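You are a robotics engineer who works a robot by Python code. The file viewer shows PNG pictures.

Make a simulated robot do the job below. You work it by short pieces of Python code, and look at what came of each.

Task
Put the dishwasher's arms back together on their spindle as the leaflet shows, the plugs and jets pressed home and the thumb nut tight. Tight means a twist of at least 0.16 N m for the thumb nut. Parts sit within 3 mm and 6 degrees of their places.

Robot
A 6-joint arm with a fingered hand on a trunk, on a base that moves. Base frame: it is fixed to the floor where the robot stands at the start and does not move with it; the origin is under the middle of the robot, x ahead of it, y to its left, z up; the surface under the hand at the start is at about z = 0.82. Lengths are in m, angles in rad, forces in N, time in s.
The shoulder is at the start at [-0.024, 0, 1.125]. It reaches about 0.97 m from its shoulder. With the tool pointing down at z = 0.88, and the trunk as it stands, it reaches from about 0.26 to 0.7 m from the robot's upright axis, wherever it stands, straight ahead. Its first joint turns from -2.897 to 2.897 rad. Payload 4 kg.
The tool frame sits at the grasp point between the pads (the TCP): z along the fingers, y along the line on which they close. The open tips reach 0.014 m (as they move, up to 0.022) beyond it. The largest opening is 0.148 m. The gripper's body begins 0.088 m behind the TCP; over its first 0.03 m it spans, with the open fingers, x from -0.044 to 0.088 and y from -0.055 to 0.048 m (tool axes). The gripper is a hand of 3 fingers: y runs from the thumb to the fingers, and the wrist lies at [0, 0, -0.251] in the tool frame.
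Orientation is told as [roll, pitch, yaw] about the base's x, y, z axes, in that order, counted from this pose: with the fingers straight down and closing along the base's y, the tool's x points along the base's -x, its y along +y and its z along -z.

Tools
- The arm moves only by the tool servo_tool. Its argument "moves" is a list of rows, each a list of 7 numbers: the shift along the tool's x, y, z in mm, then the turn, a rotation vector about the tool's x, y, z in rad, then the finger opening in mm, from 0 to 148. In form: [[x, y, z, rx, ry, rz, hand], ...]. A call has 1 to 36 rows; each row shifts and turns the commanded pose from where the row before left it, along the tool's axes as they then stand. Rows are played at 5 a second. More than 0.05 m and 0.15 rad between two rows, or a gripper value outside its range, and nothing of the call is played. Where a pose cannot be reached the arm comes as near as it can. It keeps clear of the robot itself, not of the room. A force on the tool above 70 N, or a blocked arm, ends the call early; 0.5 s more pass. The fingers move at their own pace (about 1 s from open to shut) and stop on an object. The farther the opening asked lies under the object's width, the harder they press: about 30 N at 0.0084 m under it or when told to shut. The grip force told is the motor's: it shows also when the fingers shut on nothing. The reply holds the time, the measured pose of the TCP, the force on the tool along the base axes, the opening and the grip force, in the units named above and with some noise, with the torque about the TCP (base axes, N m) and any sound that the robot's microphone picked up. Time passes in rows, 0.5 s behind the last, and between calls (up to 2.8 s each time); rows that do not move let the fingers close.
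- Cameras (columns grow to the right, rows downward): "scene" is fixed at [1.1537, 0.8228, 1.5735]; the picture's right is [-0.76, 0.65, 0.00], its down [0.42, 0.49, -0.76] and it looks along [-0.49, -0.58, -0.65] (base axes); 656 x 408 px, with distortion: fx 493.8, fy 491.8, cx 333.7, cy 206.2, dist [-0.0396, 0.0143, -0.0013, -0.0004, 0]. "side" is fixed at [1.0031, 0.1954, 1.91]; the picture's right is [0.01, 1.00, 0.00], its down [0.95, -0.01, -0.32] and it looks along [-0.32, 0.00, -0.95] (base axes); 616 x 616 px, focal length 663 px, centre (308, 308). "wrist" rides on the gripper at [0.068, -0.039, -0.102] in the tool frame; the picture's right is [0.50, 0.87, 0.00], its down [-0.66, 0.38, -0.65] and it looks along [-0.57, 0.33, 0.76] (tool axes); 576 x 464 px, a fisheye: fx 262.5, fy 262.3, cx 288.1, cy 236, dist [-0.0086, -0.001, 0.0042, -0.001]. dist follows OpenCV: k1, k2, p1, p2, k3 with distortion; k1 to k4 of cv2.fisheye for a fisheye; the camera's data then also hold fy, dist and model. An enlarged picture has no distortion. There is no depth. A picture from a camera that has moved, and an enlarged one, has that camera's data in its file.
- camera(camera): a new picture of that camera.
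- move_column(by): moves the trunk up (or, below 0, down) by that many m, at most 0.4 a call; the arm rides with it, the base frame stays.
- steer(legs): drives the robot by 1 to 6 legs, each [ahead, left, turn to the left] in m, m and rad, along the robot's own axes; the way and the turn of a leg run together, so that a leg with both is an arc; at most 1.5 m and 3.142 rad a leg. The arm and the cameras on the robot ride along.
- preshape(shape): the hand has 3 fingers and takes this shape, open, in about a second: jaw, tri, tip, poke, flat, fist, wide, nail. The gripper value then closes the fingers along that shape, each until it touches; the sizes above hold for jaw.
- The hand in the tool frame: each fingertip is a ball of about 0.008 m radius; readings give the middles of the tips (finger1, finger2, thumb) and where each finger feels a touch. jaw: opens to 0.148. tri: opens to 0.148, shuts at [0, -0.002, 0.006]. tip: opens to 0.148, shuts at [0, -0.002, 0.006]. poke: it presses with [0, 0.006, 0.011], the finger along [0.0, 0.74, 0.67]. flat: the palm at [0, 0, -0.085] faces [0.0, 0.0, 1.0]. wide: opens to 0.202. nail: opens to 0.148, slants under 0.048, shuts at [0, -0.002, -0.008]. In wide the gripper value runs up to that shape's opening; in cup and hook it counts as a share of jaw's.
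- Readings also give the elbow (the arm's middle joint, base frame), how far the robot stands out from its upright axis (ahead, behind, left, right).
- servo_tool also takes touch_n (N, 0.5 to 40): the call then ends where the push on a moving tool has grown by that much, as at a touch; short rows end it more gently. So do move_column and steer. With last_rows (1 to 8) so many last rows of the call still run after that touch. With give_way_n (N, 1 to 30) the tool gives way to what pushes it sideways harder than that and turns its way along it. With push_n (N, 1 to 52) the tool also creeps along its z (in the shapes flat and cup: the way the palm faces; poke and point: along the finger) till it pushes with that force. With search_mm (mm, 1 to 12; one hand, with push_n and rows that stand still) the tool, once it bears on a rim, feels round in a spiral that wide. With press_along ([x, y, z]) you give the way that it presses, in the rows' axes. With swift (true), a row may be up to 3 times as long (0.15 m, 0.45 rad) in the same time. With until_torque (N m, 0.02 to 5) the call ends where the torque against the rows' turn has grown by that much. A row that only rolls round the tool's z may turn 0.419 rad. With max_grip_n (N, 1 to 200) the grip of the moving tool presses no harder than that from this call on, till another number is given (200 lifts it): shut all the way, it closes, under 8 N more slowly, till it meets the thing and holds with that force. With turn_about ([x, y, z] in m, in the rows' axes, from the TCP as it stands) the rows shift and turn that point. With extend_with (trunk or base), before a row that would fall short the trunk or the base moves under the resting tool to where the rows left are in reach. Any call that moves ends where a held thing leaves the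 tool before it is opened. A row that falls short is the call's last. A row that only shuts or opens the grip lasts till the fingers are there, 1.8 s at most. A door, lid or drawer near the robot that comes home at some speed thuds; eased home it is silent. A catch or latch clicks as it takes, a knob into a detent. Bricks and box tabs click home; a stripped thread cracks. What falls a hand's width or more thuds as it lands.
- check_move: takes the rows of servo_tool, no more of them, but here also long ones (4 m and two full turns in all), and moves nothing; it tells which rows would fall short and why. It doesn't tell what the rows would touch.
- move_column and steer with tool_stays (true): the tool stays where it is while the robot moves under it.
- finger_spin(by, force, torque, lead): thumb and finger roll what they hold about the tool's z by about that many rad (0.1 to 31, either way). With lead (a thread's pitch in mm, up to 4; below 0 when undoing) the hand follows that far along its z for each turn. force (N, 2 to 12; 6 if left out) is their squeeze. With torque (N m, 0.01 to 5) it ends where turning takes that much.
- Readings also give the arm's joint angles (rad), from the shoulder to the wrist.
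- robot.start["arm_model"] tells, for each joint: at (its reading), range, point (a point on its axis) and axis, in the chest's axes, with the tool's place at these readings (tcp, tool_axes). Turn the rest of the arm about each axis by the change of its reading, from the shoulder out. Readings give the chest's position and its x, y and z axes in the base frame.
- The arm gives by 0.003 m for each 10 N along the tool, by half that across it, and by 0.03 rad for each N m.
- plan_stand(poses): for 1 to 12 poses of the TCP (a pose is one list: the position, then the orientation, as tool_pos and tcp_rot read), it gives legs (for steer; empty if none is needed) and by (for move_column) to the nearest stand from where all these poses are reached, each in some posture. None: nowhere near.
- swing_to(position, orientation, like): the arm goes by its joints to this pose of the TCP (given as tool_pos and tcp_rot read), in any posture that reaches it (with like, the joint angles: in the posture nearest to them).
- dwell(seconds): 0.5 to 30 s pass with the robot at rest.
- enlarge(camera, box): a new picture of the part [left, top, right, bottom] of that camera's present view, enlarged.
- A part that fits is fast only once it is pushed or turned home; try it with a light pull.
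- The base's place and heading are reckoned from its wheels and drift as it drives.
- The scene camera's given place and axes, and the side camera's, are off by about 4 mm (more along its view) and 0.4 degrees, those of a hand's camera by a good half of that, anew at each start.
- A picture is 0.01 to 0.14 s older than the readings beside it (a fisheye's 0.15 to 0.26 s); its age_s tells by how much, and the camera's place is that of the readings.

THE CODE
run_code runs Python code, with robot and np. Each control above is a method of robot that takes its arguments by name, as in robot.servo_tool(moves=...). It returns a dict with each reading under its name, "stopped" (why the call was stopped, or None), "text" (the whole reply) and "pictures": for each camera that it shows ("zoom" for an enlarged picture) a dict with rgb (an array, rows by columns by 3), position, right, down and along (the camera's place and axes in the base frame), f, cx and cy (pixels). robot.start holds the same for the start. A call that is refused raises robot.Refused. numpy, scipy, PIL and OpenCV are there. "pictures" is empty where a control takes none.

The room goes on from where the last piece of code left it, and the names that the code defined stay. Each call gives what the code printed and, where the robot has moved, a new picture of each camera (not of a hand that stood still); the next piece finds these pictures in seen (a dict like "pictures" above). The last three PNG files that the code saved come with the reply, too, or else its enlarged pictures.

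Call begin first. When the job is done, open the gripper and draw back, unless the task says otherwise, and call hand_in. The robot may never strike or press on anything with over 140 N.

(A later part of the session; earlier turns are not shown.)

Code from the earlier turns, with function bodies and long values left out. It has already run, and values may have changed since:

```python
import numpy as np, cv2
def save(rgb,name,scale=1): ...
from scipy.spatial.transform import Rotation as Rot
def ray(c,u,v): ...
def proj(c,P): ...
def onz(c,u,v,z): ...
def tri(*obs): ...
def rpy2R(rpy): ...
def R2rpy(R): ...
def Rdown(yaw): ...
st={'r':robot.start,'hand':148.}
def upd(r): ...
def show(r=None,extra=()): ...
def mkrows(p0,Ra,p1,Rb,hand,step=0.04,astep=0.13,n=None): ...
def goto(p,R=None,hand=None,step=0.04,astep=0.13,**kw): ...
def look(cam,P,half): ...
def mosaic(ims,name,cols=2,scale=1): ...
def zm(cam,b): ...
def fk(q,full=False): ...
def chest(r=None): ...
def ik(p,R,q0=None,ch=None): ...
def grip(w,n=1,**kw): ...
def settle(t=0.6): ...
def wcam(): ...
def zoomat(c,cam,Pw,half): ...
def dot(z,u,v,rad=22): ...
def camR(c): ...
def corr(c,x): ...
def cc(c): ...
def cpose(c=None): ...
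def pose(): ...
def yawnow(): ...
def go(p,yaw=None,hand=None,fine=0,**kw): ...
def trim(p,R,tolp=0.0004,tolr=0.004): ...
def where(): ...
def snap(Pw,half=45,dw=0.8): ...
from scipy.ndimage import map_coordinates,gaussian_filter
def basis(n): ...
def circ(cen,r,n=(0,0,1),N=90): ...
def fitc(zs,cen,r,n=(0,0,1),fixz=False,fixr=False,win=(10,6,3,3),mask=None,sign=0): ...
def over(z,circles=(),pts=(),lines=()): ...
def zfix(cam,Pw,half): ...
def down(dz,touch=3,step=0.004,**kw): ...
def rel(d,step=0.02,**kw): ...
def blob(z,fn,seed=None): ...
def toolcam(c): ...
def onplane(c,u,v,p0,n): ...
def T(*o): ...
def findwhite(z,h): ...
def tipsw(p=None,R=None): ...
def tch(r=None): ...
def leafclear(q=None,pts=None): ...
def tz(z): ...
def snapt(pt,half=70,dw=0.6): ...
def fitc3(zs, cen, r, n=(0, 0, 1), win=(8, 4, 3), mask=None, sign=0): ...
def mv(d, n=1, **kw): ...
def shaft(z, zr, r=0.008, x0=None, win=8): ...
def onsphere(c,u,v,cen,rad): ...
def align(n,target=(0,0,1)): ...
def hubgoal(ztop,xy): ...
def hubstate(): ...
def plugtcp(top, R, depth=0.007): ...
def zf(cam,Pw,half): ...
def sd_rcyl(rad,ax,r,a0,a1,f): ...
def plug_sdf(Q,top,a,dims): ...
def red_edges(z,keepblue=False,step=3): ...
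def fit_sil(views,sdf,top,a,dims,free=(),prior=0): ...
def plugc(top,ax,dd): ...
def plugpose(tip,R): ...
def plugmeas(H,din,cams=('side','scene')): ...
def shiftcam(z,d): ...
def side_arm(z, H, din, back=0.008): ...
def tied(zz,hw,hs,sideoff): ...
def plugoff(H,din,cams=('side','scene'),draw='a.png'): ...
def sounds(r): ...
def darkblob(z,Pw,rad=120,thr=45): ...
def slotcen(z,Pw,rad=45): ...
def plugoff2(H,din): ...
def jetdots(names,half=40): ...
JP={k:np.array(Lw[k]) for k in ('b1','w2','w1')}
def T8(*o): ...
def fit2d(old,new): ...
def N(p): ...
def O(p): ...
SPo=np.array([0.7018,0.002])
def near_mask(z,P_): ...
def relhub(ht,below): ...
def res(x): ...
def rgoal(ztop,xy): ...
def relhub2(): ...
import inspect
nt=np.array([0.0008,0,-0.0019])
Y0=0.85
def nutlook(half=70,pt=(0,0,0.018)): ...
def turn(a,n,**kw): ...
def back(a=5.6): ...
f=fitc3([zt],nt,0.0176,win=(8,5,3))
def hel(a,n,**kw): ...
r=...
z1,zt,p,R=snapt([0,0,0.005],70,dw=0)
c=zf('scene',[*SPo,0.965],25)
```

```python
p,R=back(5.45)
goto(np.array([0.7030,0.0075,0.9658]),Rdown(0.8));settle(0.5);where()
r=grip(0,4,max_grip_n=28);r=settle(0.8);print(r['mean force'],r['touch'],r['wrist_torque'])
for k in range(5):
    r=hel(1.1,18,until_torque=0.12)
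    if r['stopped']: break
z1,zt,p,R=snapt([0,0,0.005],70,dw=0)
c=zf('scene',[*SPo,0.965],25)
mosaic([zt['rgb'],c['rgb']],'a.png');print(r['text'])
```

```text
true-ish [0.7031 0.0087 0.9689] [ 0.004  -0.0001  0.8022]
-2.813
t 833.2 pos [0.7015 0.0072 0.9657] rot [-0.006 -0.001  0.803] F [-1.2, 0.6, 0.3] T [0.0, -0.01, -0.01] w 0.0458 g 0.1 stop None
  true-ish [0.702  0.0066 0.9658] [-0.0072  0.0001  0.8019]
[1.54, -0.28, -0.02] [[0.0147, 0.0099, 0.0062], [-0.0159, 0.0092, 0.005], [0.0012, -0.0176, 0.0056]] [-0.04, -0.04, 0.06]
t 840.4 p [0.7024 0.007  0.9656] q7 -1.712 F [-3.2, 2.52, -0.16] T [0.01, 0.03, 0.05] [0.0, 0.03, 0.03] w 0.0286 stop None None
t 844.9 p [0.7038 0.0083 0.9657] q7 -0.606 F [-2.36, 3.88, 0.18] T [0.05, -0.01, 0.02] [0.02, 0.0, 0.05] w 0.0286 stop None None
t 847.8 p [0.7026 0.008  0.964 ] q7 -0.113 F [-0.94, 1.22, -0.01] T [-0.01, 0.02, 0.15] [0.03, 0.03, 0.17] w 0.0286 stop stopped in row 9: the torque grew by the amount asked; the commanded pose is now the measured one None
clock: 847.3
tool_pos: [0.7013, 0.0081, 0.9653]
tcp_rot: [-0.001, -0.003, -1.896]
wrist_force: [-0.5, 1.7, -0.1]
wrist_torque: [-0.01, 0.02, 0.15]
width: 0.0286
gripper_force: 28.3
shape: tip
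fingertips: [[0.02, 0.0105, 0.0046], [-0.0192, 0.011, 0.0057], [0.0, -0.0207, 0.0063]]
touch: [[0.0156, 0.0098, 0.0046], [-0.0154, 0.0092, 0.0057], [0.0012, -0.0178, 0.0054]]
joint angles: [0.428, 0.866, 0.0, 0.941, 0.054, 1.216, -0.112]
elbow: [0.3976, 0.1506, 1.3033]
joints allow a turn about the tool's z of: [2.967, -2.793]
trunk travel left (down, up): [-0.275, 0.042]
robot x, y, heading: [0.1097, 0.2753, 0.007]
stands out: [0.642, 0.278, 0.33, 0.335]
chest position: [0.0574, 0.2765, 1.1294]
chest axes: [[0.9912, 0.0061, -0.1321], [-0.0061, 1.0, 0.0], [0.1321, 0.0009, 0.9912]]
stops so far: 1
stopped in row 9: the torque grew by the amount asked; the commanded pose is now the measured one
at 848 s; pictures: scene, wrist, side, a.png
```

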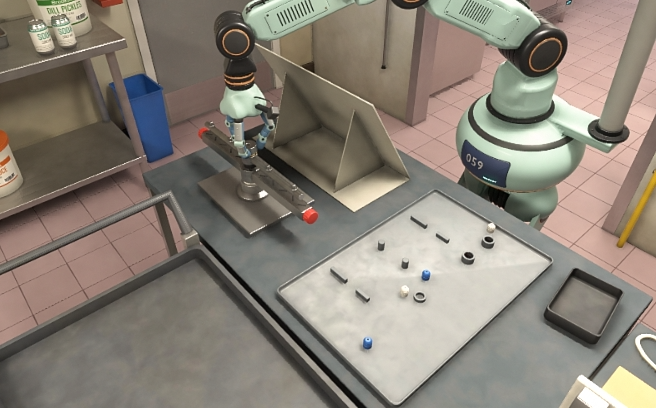

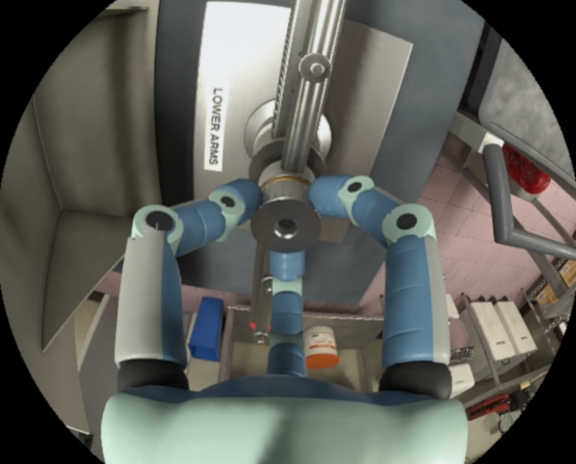

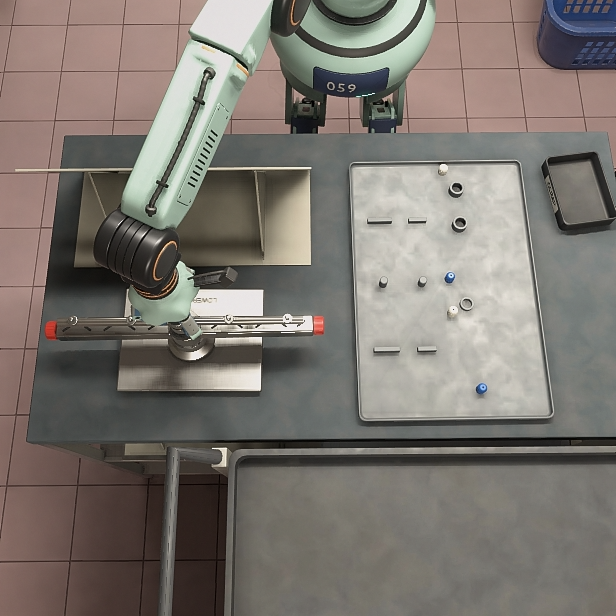

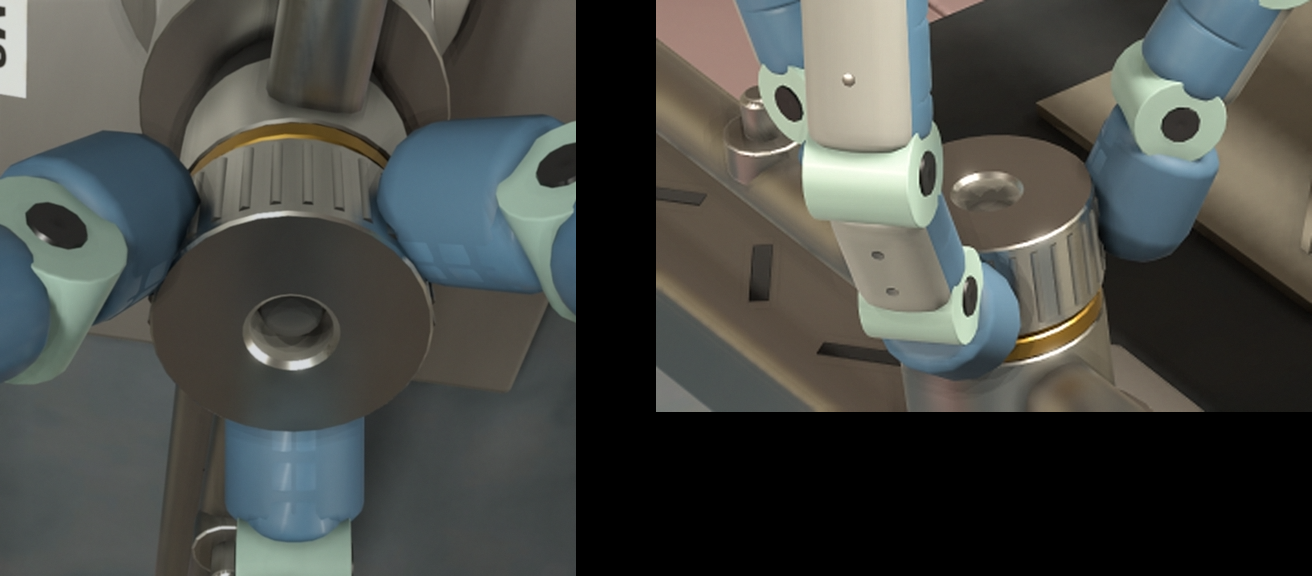

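```python
def mT(n=4):
    return np.mean([settle(0.5)['wrist_torque'] for i in range(n)],0)
print(mT())
for k in range(10):
    r=upd(robot.servo_tool(moves=[[0,0,0.005,0,0,0.02,0.]]*2))
    t=mT(3);print(k,st['r']['joint angles'][-1],r['wrist_torque'],np.round(t,3),sounds(r),st['r']['mean force'])
    if t[2]>0.27: break
z1,zt,p,R=snapt([0,0,0.005],70,dw=0)
c=zf('scene',[*SPo,0.965],25)
mosaic([zt['rgb'],c['rgb']],'a.png')
```

```text
[0.015  0.03   0.1775]
0 -0.077 [0.02, 0.01, 0.23] [-0.03   0.02   0.237] None [0.21, 0.25, 0.09]
1 -0.037 [0.01, -0.01, 0.23] [-0.01   0.     0.237] None [2.19, 2.16, 0.06]
2 0.003 [0.05, 0.01, 0.24] [0.003 0.03  0.267] None [-1.72, 2.43, 0.01]
3 0.042 [0.04, -0.01, 0.29] [ 0.007 -0.007  0.297] None [-0.3, 0.8, 0.4]
at 859 s; pictures: scene, wrist, side, a.png
```

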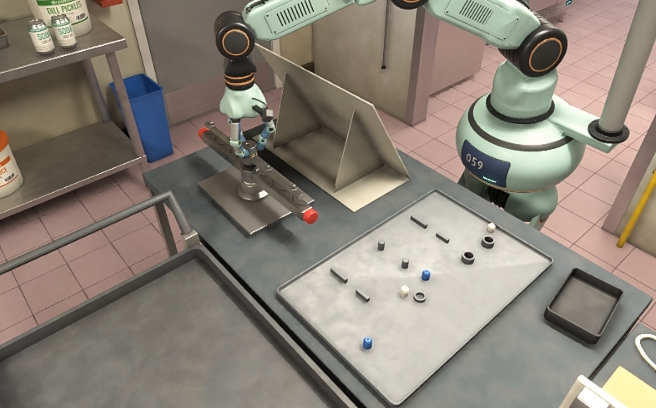

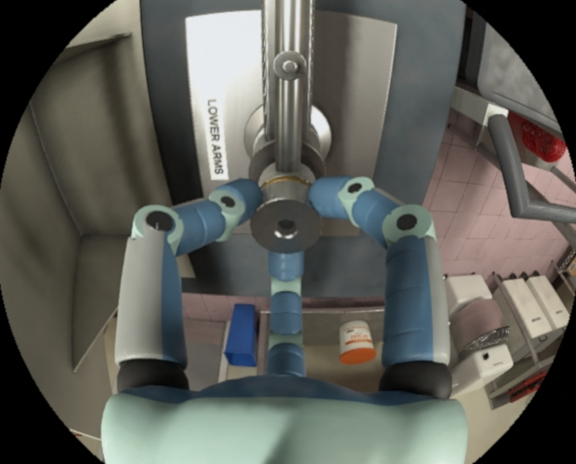

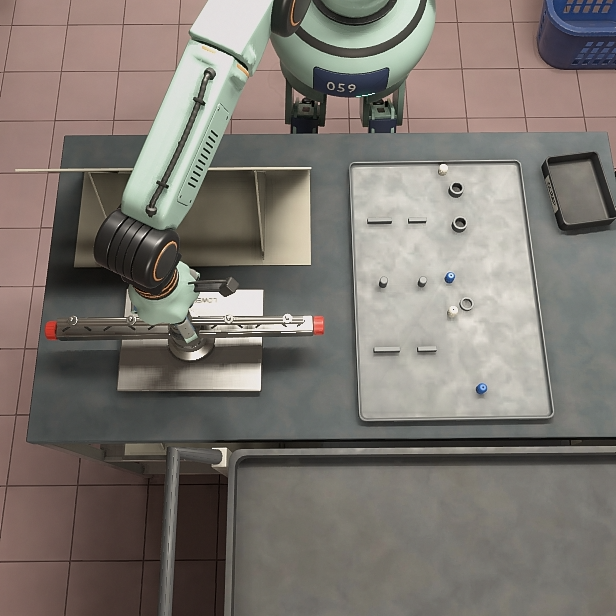

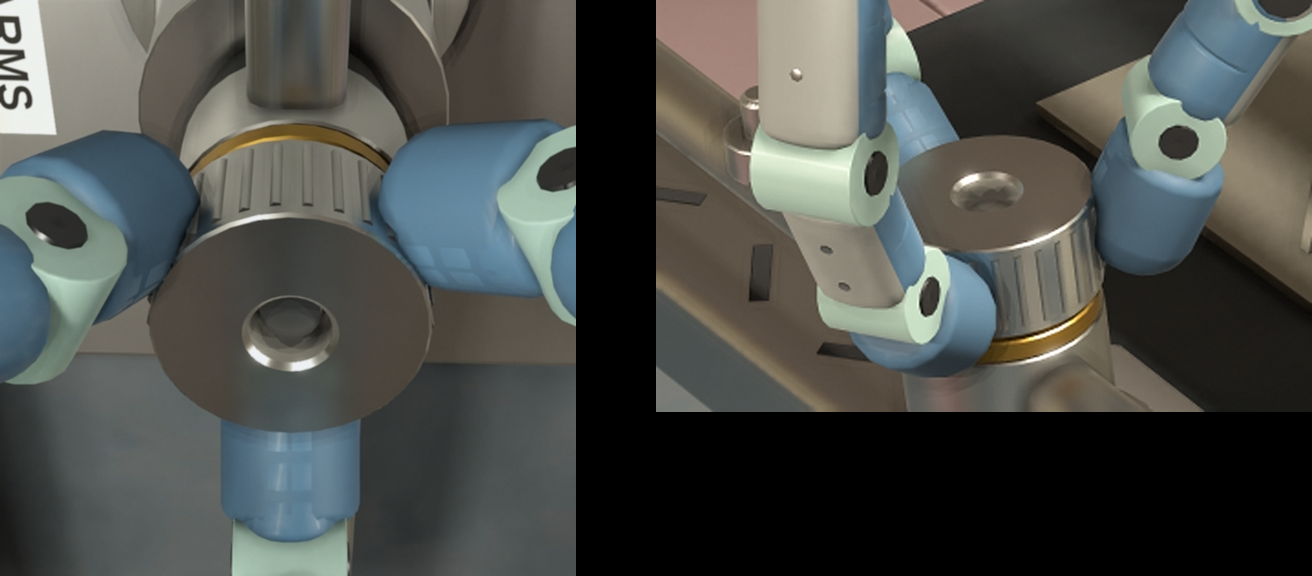

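```python
r=grip(46,3);show(r)
mv([0,0,0.06],n=5)
st['yaw']=yawnow()
go([0.703,0.008,1.03],-np.pi/2)
p,R=where()
NP=[np.array([0.7033-0.02*s,0.0075+s,0.9513]) for s in (-0.165,-0.0745,0.0745,0.165)]
ims=[zf('scene',O(q-[0,0,0.004]),14)['rgb'] for q in NP[2:]]
ims+=[zf('scene',[*JP[k][:2],0.835],14)['rgb'] for k in JP]
mosaic(ims,'a.png',cols=3,scale=0.7);print(JP)
```

```text
t 860.0 pos [0.7014 0.0082 0.9653] rot [-0.005 -0.006 -2.057] F [-0.4, 0.8, -0.2] T [-0.04, 0.01, 0.04] w 0.0453 g 0.2 stop None
t 861.5 pos [0.7015 0.0077 1.0232] rot [-0.003 -0.004 -2.057] F [0.1, 0.1, 0.7] T [0.0, -0.01, 0.0] w 0.0452 g 0.1 stop None
t 862.6 pos [0.7017 0.0084 1.0294] rot [ 0.001  0.    -1.575] F [-0.1, -0.2, 0.3] T [0.02, 0.01, 0.02] w 0.0452 g 0.1 stop None
  true-ish [0.7023 0.0081 1.0297] [ 0.0016 -0.     -1.5757]
{'b1': array([0.588 , 0.4463, 0.843 ]), 'w2': array([0.6507, 0.4471, 0.8429]), 'w1': array([0.3741, 0.4466, 0.8418]), 'b2': array([0.7863, 0.4863, 0.8425])}
at 863 s; pictures: scene, wrist, side, a.png
```

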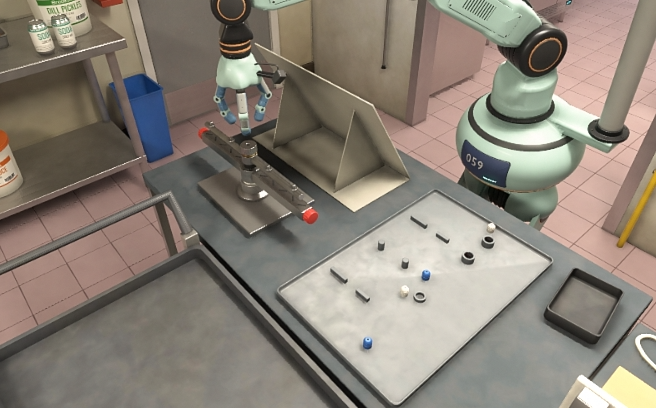

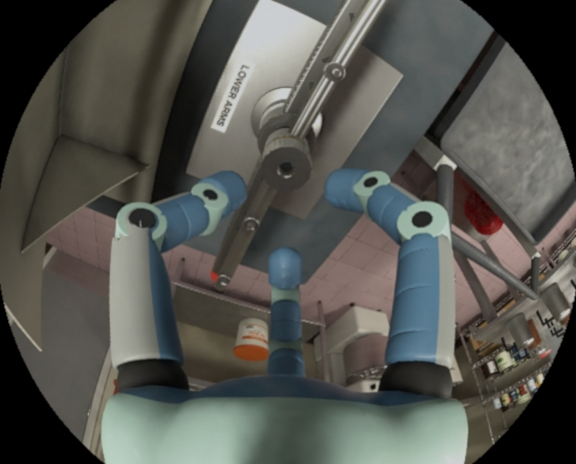

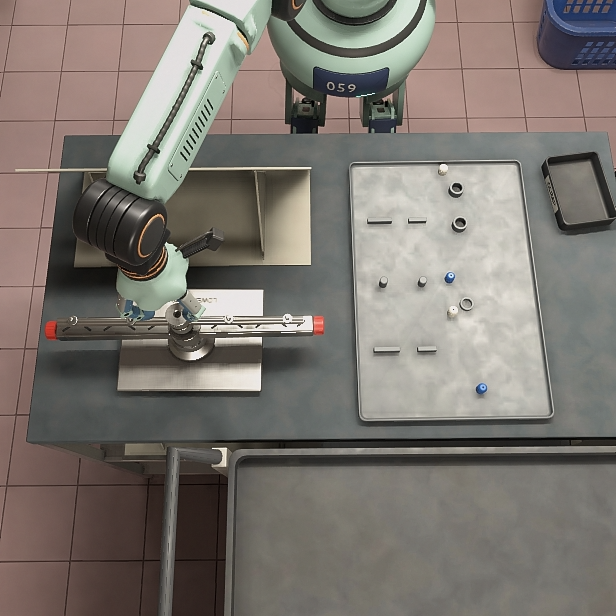

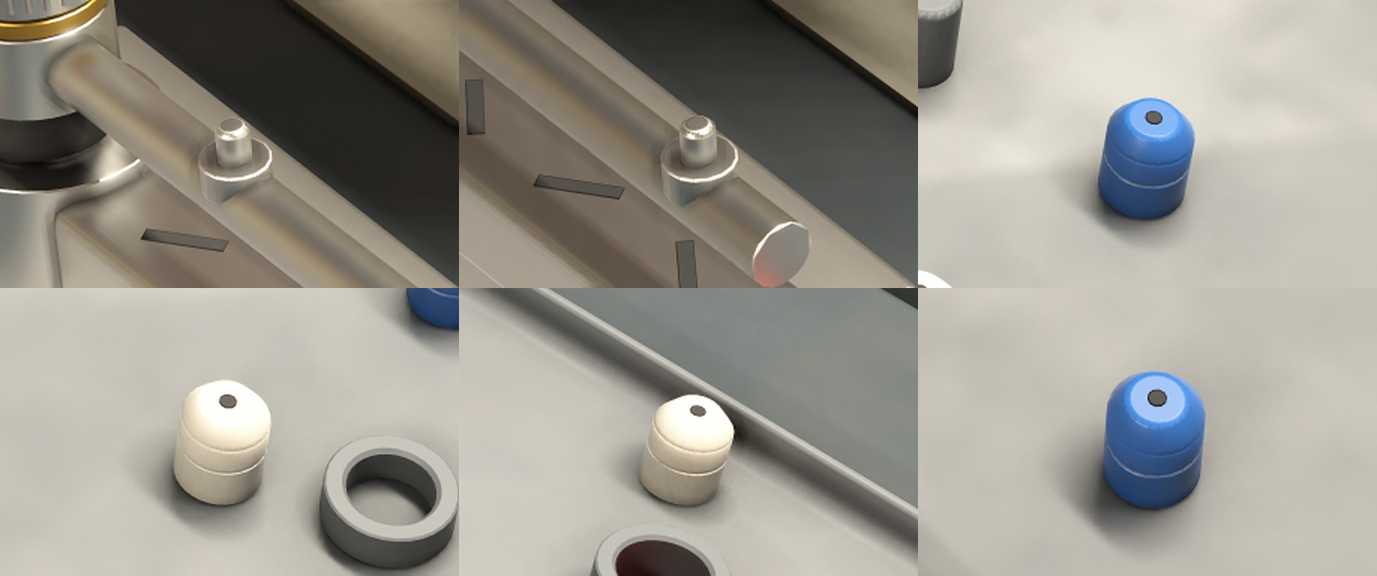

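```python
def chk(P,yaw):
    p,R=pose();Rt=Rdown(yaw)
    d=R.T@(np.array(P)-p)*1000;rv=Rot.from_matrix(R.T@Rt).as_rotvec()
    return robot.check_move(moves=[[*map(float,d),*map(float,rv),30]])['text'].split('\n')[0]
for k in JP: print(k,N(JP[k]),chk(N(JP[k])-[0,0,0.004],-0.52))
for q in NP: print(q,chk(q+[0,0,0.03],-0.52))
J=N(JP['w2'])
go([0.68,0.30,1.03],-np.pi/2,hand=40)
go([J[0],J[1],0.90],-0.3,fine=1)
za=snap(J-[0,0,0.006],25)
go([J[0],J[1],0.885],-np.pi/2,fine=1)
zb=snap(J-[0,0,0.006],25)
mosaic([over(za,pts=[J]),over(zb,pts=[J])],'a.png')
```

```text
b1 [0.5829 0.4508 0.843 ] every row is in reach
w2 [0.6456 0.4524 0.8429] every row is in reach
w1 [0.369  0.4484 0.8418] every row is in reach
b2 [0.7807 0.4933 0.8425] every row is in reach
[ 0.7066 -0.1575  0.9513] would fall short: row 1 (row 1: the arm is stretched; short by 0.08 m and 0.489 rad; no clear posture reaches the last pose from here; it does with the base 0.071 m ahead and -0.071 to the left; it does with the tool turned by [-0.262, -0.454, 0.0] rad about the base axes; with extend_with the robot looks for a place from which the rows are in reach)
[ 0.7048 -0.067   0.9513] every row is in reach
[0.7018 0.082  0.9513] every row is in reach
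[0.7    0.1725 0.9513] every row is in reach
t 864.6 pos [0.6785 0.302  1.0287] rot [ 0.003 -0.003 -1.567] F [-0.8, -0.1, -0.4] T [0.01, 0.03, -0.01] w 0.0395 g 0.0 stop None
t 867.0 pos [0.6441 0.453  0.9015] rot [ 0.002  0.006 -0.301] F [0.8, -0.3, 0.1] T [0.0, 0.0, 0.02] w 0.0395 g 0.1 stop None
t 871.1 pos [0.6458 0.4524 0.8843] rot [ 0.003  0.    -1.577] F [0.4, 0.6, 0.0] T [0.0, -0.04, 0.02] w 0.0395 g 0.1 stop None
at 873 s; pictures: scene, wrist, side, a.png
```

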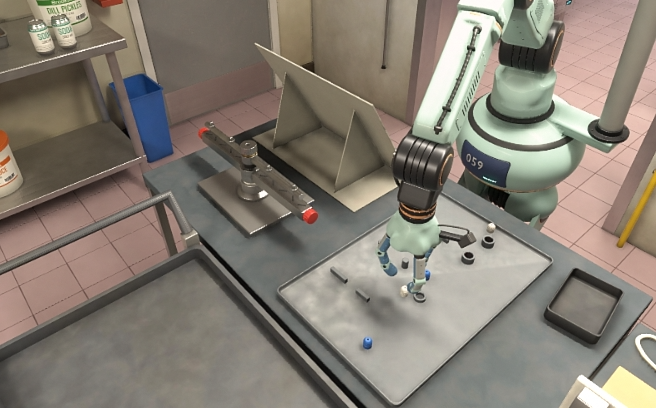

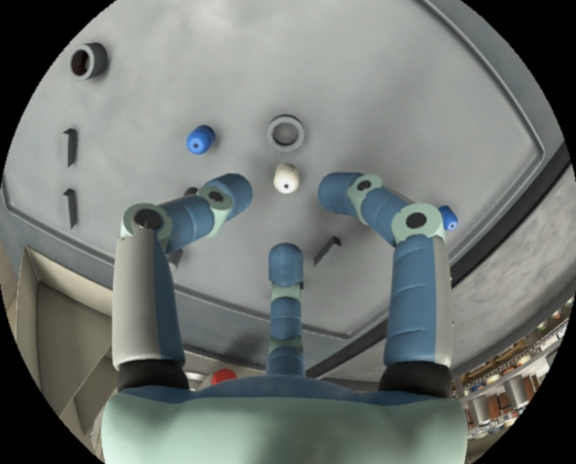

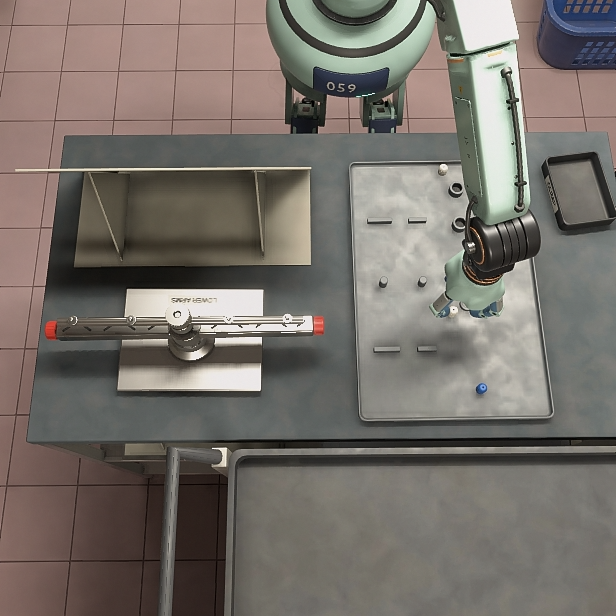

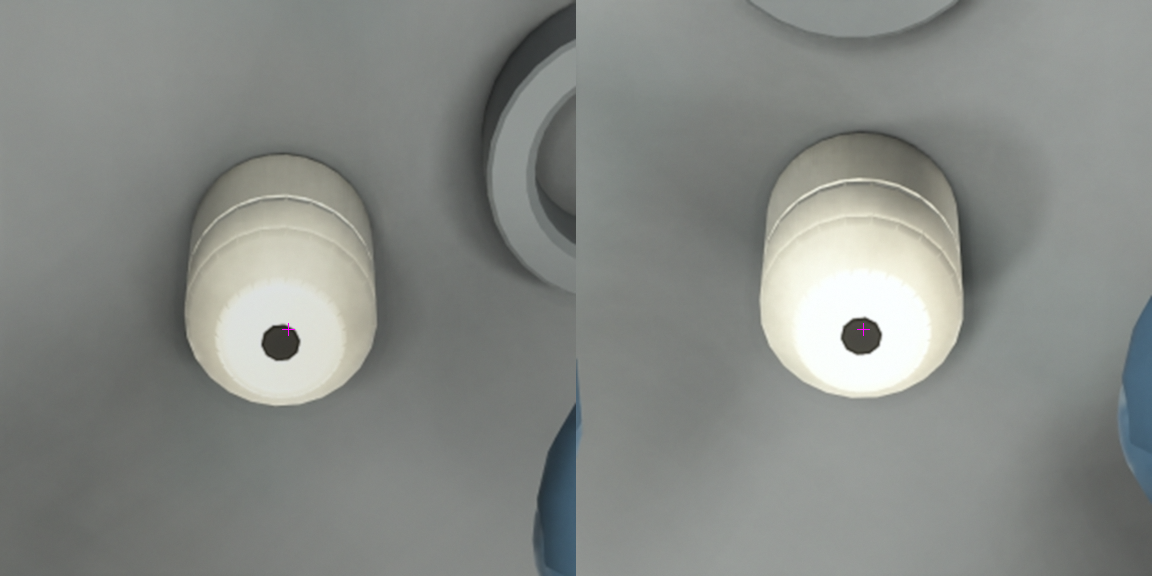

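```python
def jetdot(z,P,rad=40):
    u,v=proj(z,P)[0]
    g=gaussian_filter(z['rgb'].astype(float).max(axis=2),4)
    u0,v0=int(u),int(v);sub=g[max(v0-rad,0):v0+rad,max(u0-rad,0):u0+rad]
    k=np.unravel_index(sub.argmin(),sub.shape)
    return dot(z,k[1]+max(u0-rad,0),k[0]+max(v0-rad,0),rad=32)
da=jetdot(za,J);db=jetdot(zb,J);print(da,db)
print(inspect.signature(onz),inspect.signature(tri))
print(tri((za,*da[:2]),(zb,*db[:2])),onz(za,*da[:2],0.8435),onz(zb,*db[:2],0.8435))
J=onz(zb,*db[:2],0.8435)
grip(27,1)
go([J[0],J[1],0.862],-np.pi/2,fine=1,step=0.01)
z=snap(J,45);p,R=where();d=jetdot(z,J,30);J=onz(z,*d[:2],0.8435);print(J)
r=mv([J[0]-p[0],J[1]-p[1],0])
r=mv([0,0,-0.027],n=13,touch_n=2.5)
z1,zt,p,R=snapt([0,0,0.0],45,dw=0.6);where();print(st['r']['touch'],st['r']['mean force'])
d=jetdot(z1,J,30);print(onz(z1,*d[:2],0.8435))
save(over(z1,pts=[J,[p[0],p[1],0.8435]]),'a.png')
```

```text
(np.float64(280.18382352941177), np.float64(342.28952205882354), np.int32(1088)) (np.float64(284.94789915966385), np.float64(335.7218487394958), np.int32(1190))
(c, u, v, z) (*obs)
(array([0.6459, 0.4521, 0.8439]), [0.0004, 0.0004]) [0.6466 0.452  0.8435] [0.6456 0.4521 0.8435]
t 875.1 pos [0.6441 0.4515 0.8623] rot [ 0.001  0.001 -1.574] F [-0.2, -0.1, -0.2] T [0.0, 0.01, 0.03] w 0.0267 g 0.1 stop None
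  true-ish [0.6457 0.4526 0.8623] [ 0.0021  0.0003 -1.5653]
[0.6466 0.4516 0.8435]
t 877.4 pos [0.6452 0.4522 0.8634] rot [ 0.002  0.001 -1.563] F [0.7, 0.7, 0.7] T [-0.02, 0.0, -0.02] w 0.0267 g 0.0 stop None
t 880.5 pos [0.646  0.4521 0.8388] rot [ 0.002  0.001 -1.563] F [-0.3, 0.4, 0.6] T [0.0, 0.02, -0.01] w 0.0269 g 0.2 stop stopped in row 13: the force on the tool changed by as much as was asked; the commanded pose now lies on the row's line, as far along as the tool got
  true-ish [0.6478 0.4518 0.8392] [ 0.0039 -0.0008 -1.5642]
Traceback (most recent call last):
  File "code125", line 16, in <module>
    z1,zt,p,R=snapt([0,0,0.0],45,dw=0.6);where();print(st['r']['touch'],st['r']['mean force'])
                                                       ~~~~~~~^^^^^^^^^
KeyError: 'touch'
at 881 s; pictures: scene, wrist, side, 1990_zoom.png, 1998_zoom.png
```

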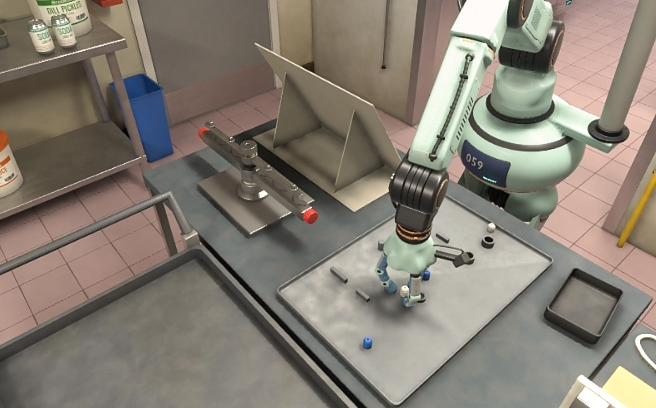

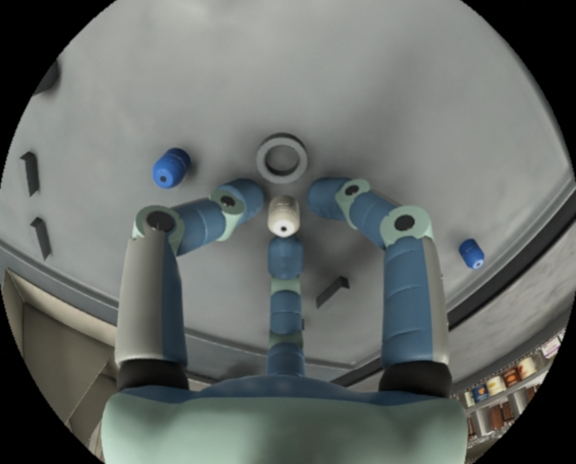

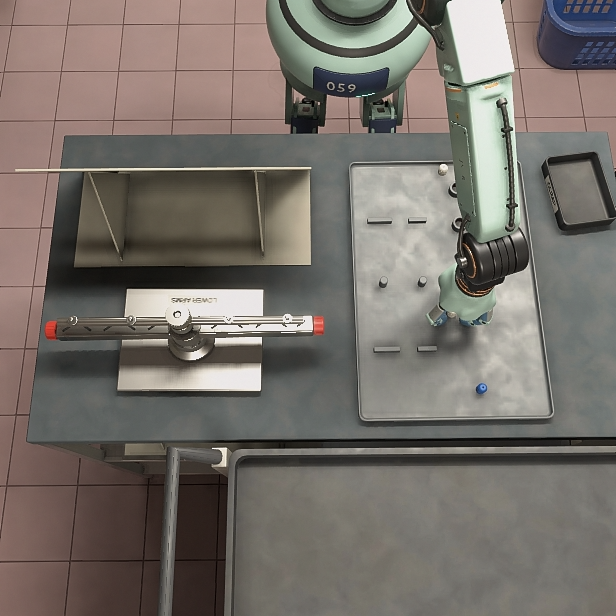

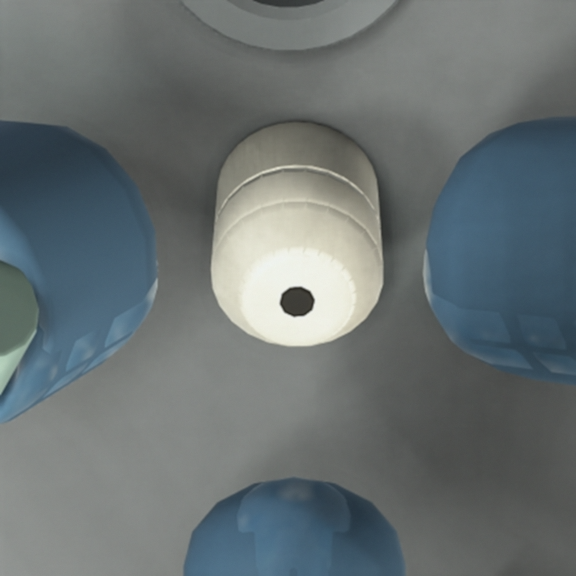

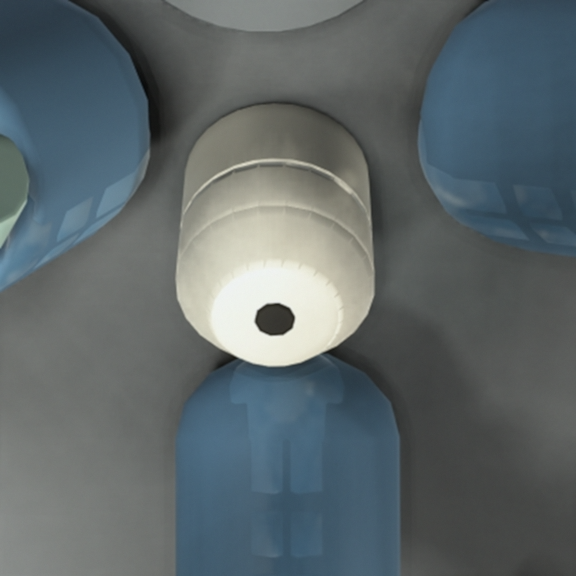

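```python
d=jetdot(z1,J,40);Jn=onz(z1,*d[:2],0.8435);print(Jn,p)
mv([(Jn[0]-p[0])*0.8,(Jn[1]-p[1])*0.8,0.0012])
r=grip(0,6,max_grip_n=6);show(r,['touch'])
r=grip(0,3,max_grip_n=15);show(r,['touch','fingertips'])
z1,zt,p,R=snapt([0,0,0.003],45,dw=0.6);where()
r=mv([0,0,0.03],n=6)
z2,zt2,p,R=snapt([0,0,0.003],45,dw=0.6);where();print(tch(),st['r']['width'])
mosaic([z1['rgb'],z2['rgb']],'a.png')
```

```text
[0.6467 0.4518 0.8435] [0.6478 0.4518 0.8392]
t 881.4 pos [0.6453 0.4514 0.8401] rot [ 0.002  0.001 -1.563] F [-0.6, -0.6, -1.0] T [0.0, 0.04, -0.01] w 0.0269 g 0.1 stop None
t 883.0 pos [0.6454 0.4516 0.8403] rot [ 0.002  0.001 -1.563] F [0.8, -0.3, 0.4] T [-0.02, -0.01, -0.02] w 0.0121 g 5.8 stop None
   touch [[0.0073, 0.0044, 0.0055], [-0.0077, 0.0049, 0.0059], [-0.0008, -0.0066, 0.006]]
t 883.7 pos [0.6454 0.4516 0.8403] rot [ 0.002  0.001 -1.563] F [-0.1, -0.4, 0.1] T [0.0, -0.04, 0.04] w 0.0123 g 14.8 stop None
   touch [[0.0064, 0.0041, 0.0053], [-0.0068, 0.0048, 0.0046], [-0.0009, -0.0073, 0.0052]]
   fingertips [[0.0103, 0.0064, 0.0046], [-0.0125, 0.0073, 0.0049], [-0.0001, -0.0126, 0.0043]]
  true-ish [0.6454 0.4509 0.8393] [ 0.0018 -0.0004 -1.5663]
t 885.9 pos [0.6445 0.4511 0.8695] rot [ 0.002  0.001 -1.563] F [0.8, -0.7, -0.3] T [0.01, 0.0, 0.0] w 0.0123 g 14.8 stop None
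  true-ish [0.6451 0.4507 0.8697] [ 0.0029 -0.0013 -1.5665]
[[0.0079, 0.0041, 0.0042], [-0.0073, 0.0047, 0.0051], [-0.0015, -0.0068, 0.0051]] 0.0122
at 886 s; pictures: scene, wrist, side, a.png
```

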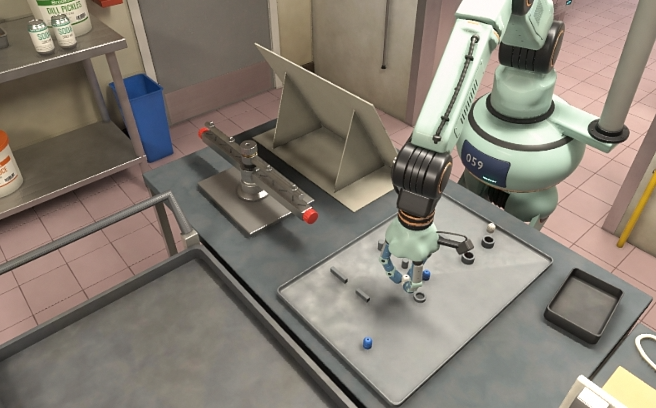

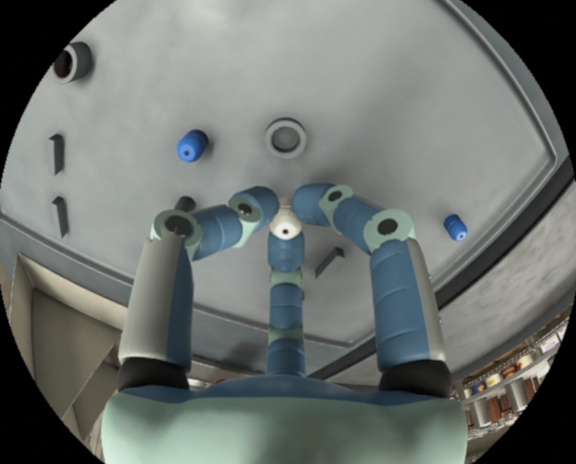

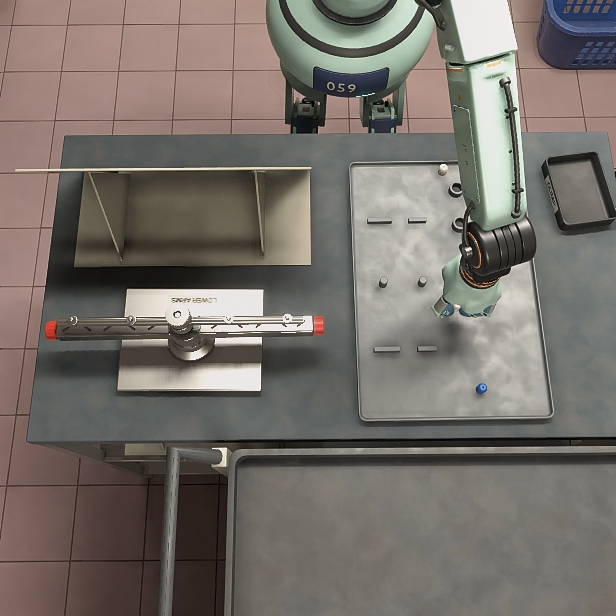

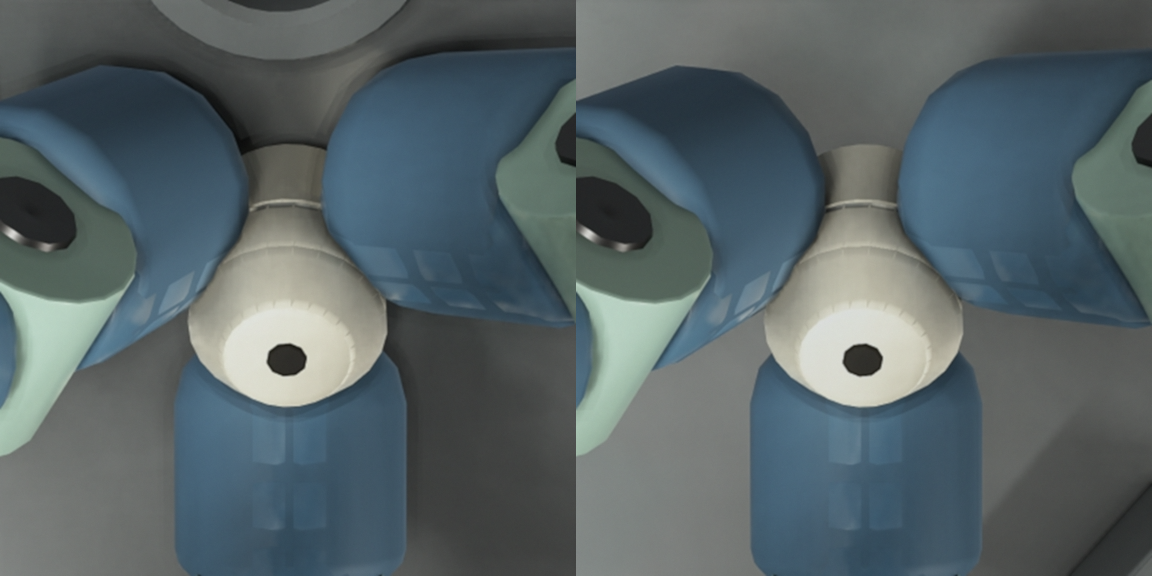

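```python
d=jetdot(zt2,[0,0,-0.004],40);jt=onz(zt2,*d[:2],-0.004);print('jet top in tool',jt)
Q=NP[2].copy()
go([0.66,0.42,1.0],-np.pi/2,step=0.03)
go([Q[0],Q[1],1.005],-np.pi/2,step=0.03)
go([Q[0],Q[1],0.992],-np.pi/2,fine=1)
za=snap(Q,30)
YJ=-np.pi/6+0.02
go([Q[0],Q[1],0.992],YJ,fine=1)
zb=snap(Q,30);where()
c=zf('scene',O(Q+[0,0,0.012]),20)
mosaic([over(za,[[*Q[:2],0.9443,0.0065]],pts=[Q]),over(zb,[[*Q[:2],0.9443,0.0065]],pts=[Q]),c['rgb']],'a.png')
```

```text
jet top in tool [-0.0013  0.0007 -0.004 ]
t 887.9 pos [0.6599 0.4227 1.0011] rot [-0.006  0.001 -1.572] F [-0.7, -0.1, -0.4] T [-0.02, 0.01, -0.03] w 0.0122 g 14.8 stop None
t 890.9 pos [0.7017 0.0833 1.0046] rot [ 0.     0.    -1.572] F [-0.1, 0.6, -0.5] T [-0.02, -0.04, 0.03] w 0.0122 g 14.7 stop None
t 891.5 pos [0.7036 0.082  0.9929] rot [ 0.     0.    -1.572] F [0.1, -0.9, -0.2] T [0.02, -0.03, -0.01] w 0.012 g 14.6 stop None
t 895.4 pos [0.7004 0.0833 0.9902] rot [ 0.003  0.001 -0.506] F [0.8, 0.0, 0.7] T [0.02, 0.02, -0.03] w 0.012 g 15.2 stop None
  true-ish [0.7014 0.082  0.9938] [ 0.0033 -0.0008 -0.501 ]
at 897 s; pictures: scene, wrist, side, a.png
```

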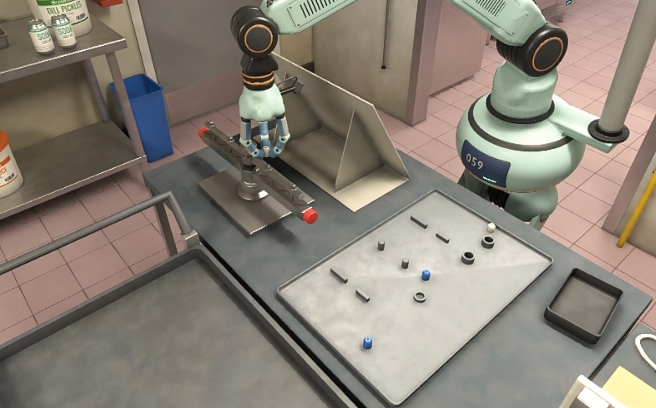

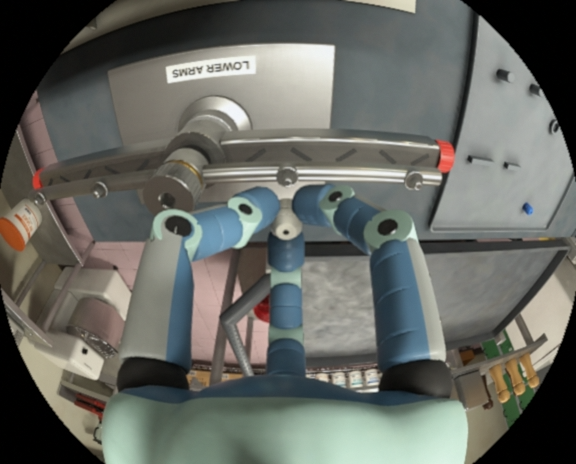

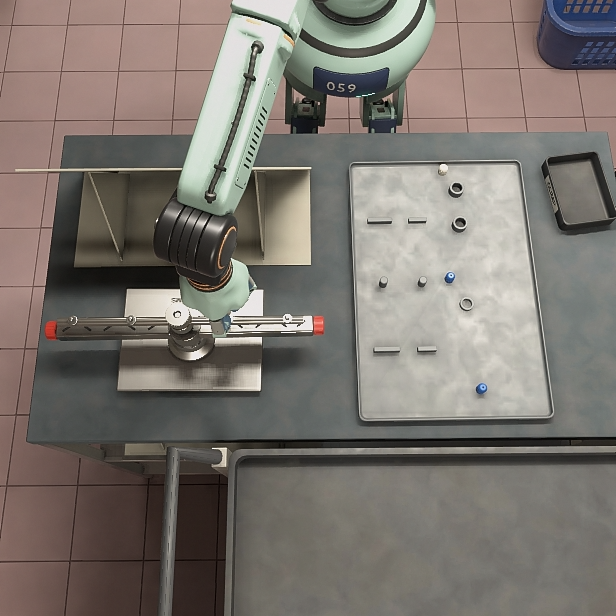

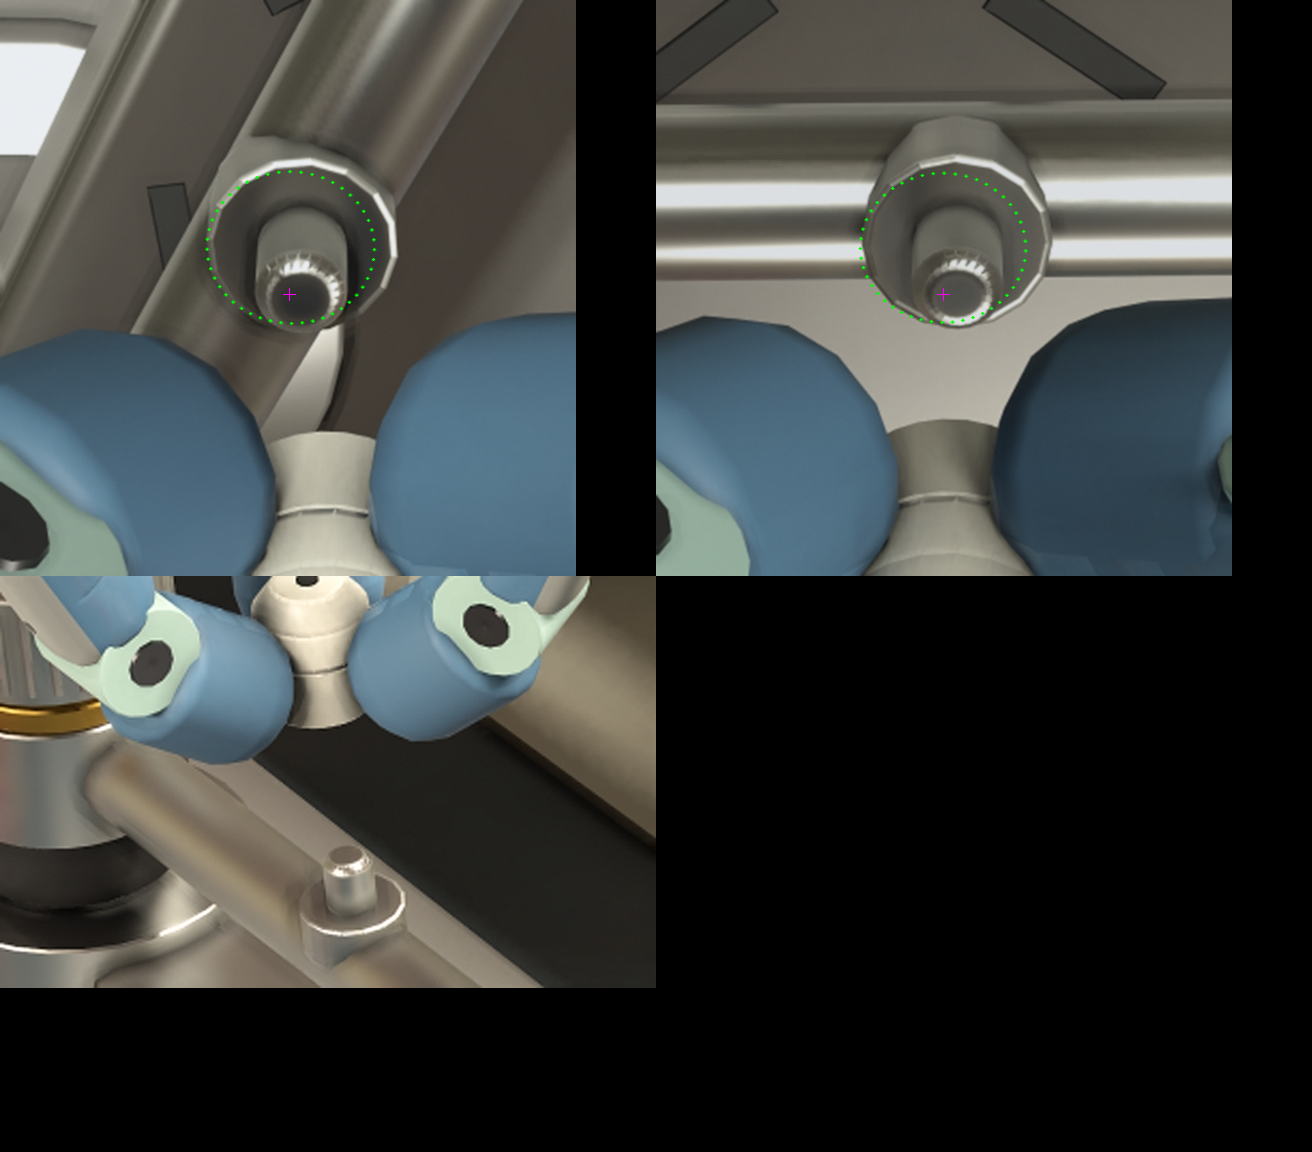

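```python
print(tri((za,300,297),(zb,301,295)),tri((za,303,243),(zb,302,240)))
fb=fitc([za,zb],[0.7022,0.083,0.9435],0.0072,win=(10,5,3));print(fb)
Q=tri((za,300,297),(zb,301,295))[0]
jt=onz(zt2,*d[:2],-0.0048);jb=jt+[0,0,0.02];print(jt)
Rj=Rdown(YJ)
tgt=Q+[0,0,0.005]-Rj@jb;print(tgt)
go(tgt,YJ,fine=1,step=0.006)
z1,zt,p,R=snapt([0,0,0.012],36,dw=0.6);where()
c=zf('scene',O(Q+[0,0,0.008]),16)
s=zf('side',O(Q+[0,0,0.008]),30)
mosaic([over(z1,[[*Q[:2],fb[0][2],fb[0][3]],[*(p+R@jb),0.0075]],pts=[p+R@jt]),c['rgb'],s['rgb']],'a.png')
```

```text
(array([0.702 , 0.0829, 0.952 ]), [0.0005, 0.0005]) (array([0.7021, 0.0829, 0.9434]), [0.0006, 0.0006])
(array([0.7021, 0.0826, 0.9435, 0.0069]), 1.38)
[-0.0007  0.0004 -0.0048]
[0.7012 0.0828 0.9722]
t 898.3 pos [0.6999 0.0817 0.9703] rot [-0.007  0.003 -0.5  ] F [-0.7, 0.3, -0.4] T [0.02, 0.01, 0.0] w 0.0121 g 15.4 stop None
  true-ish [0.7012 0.0818 0.972 ] [ 0.0025 -0.0005 -0.5107]
at 900 s; pictures: scene, wrist, side, a.png
```

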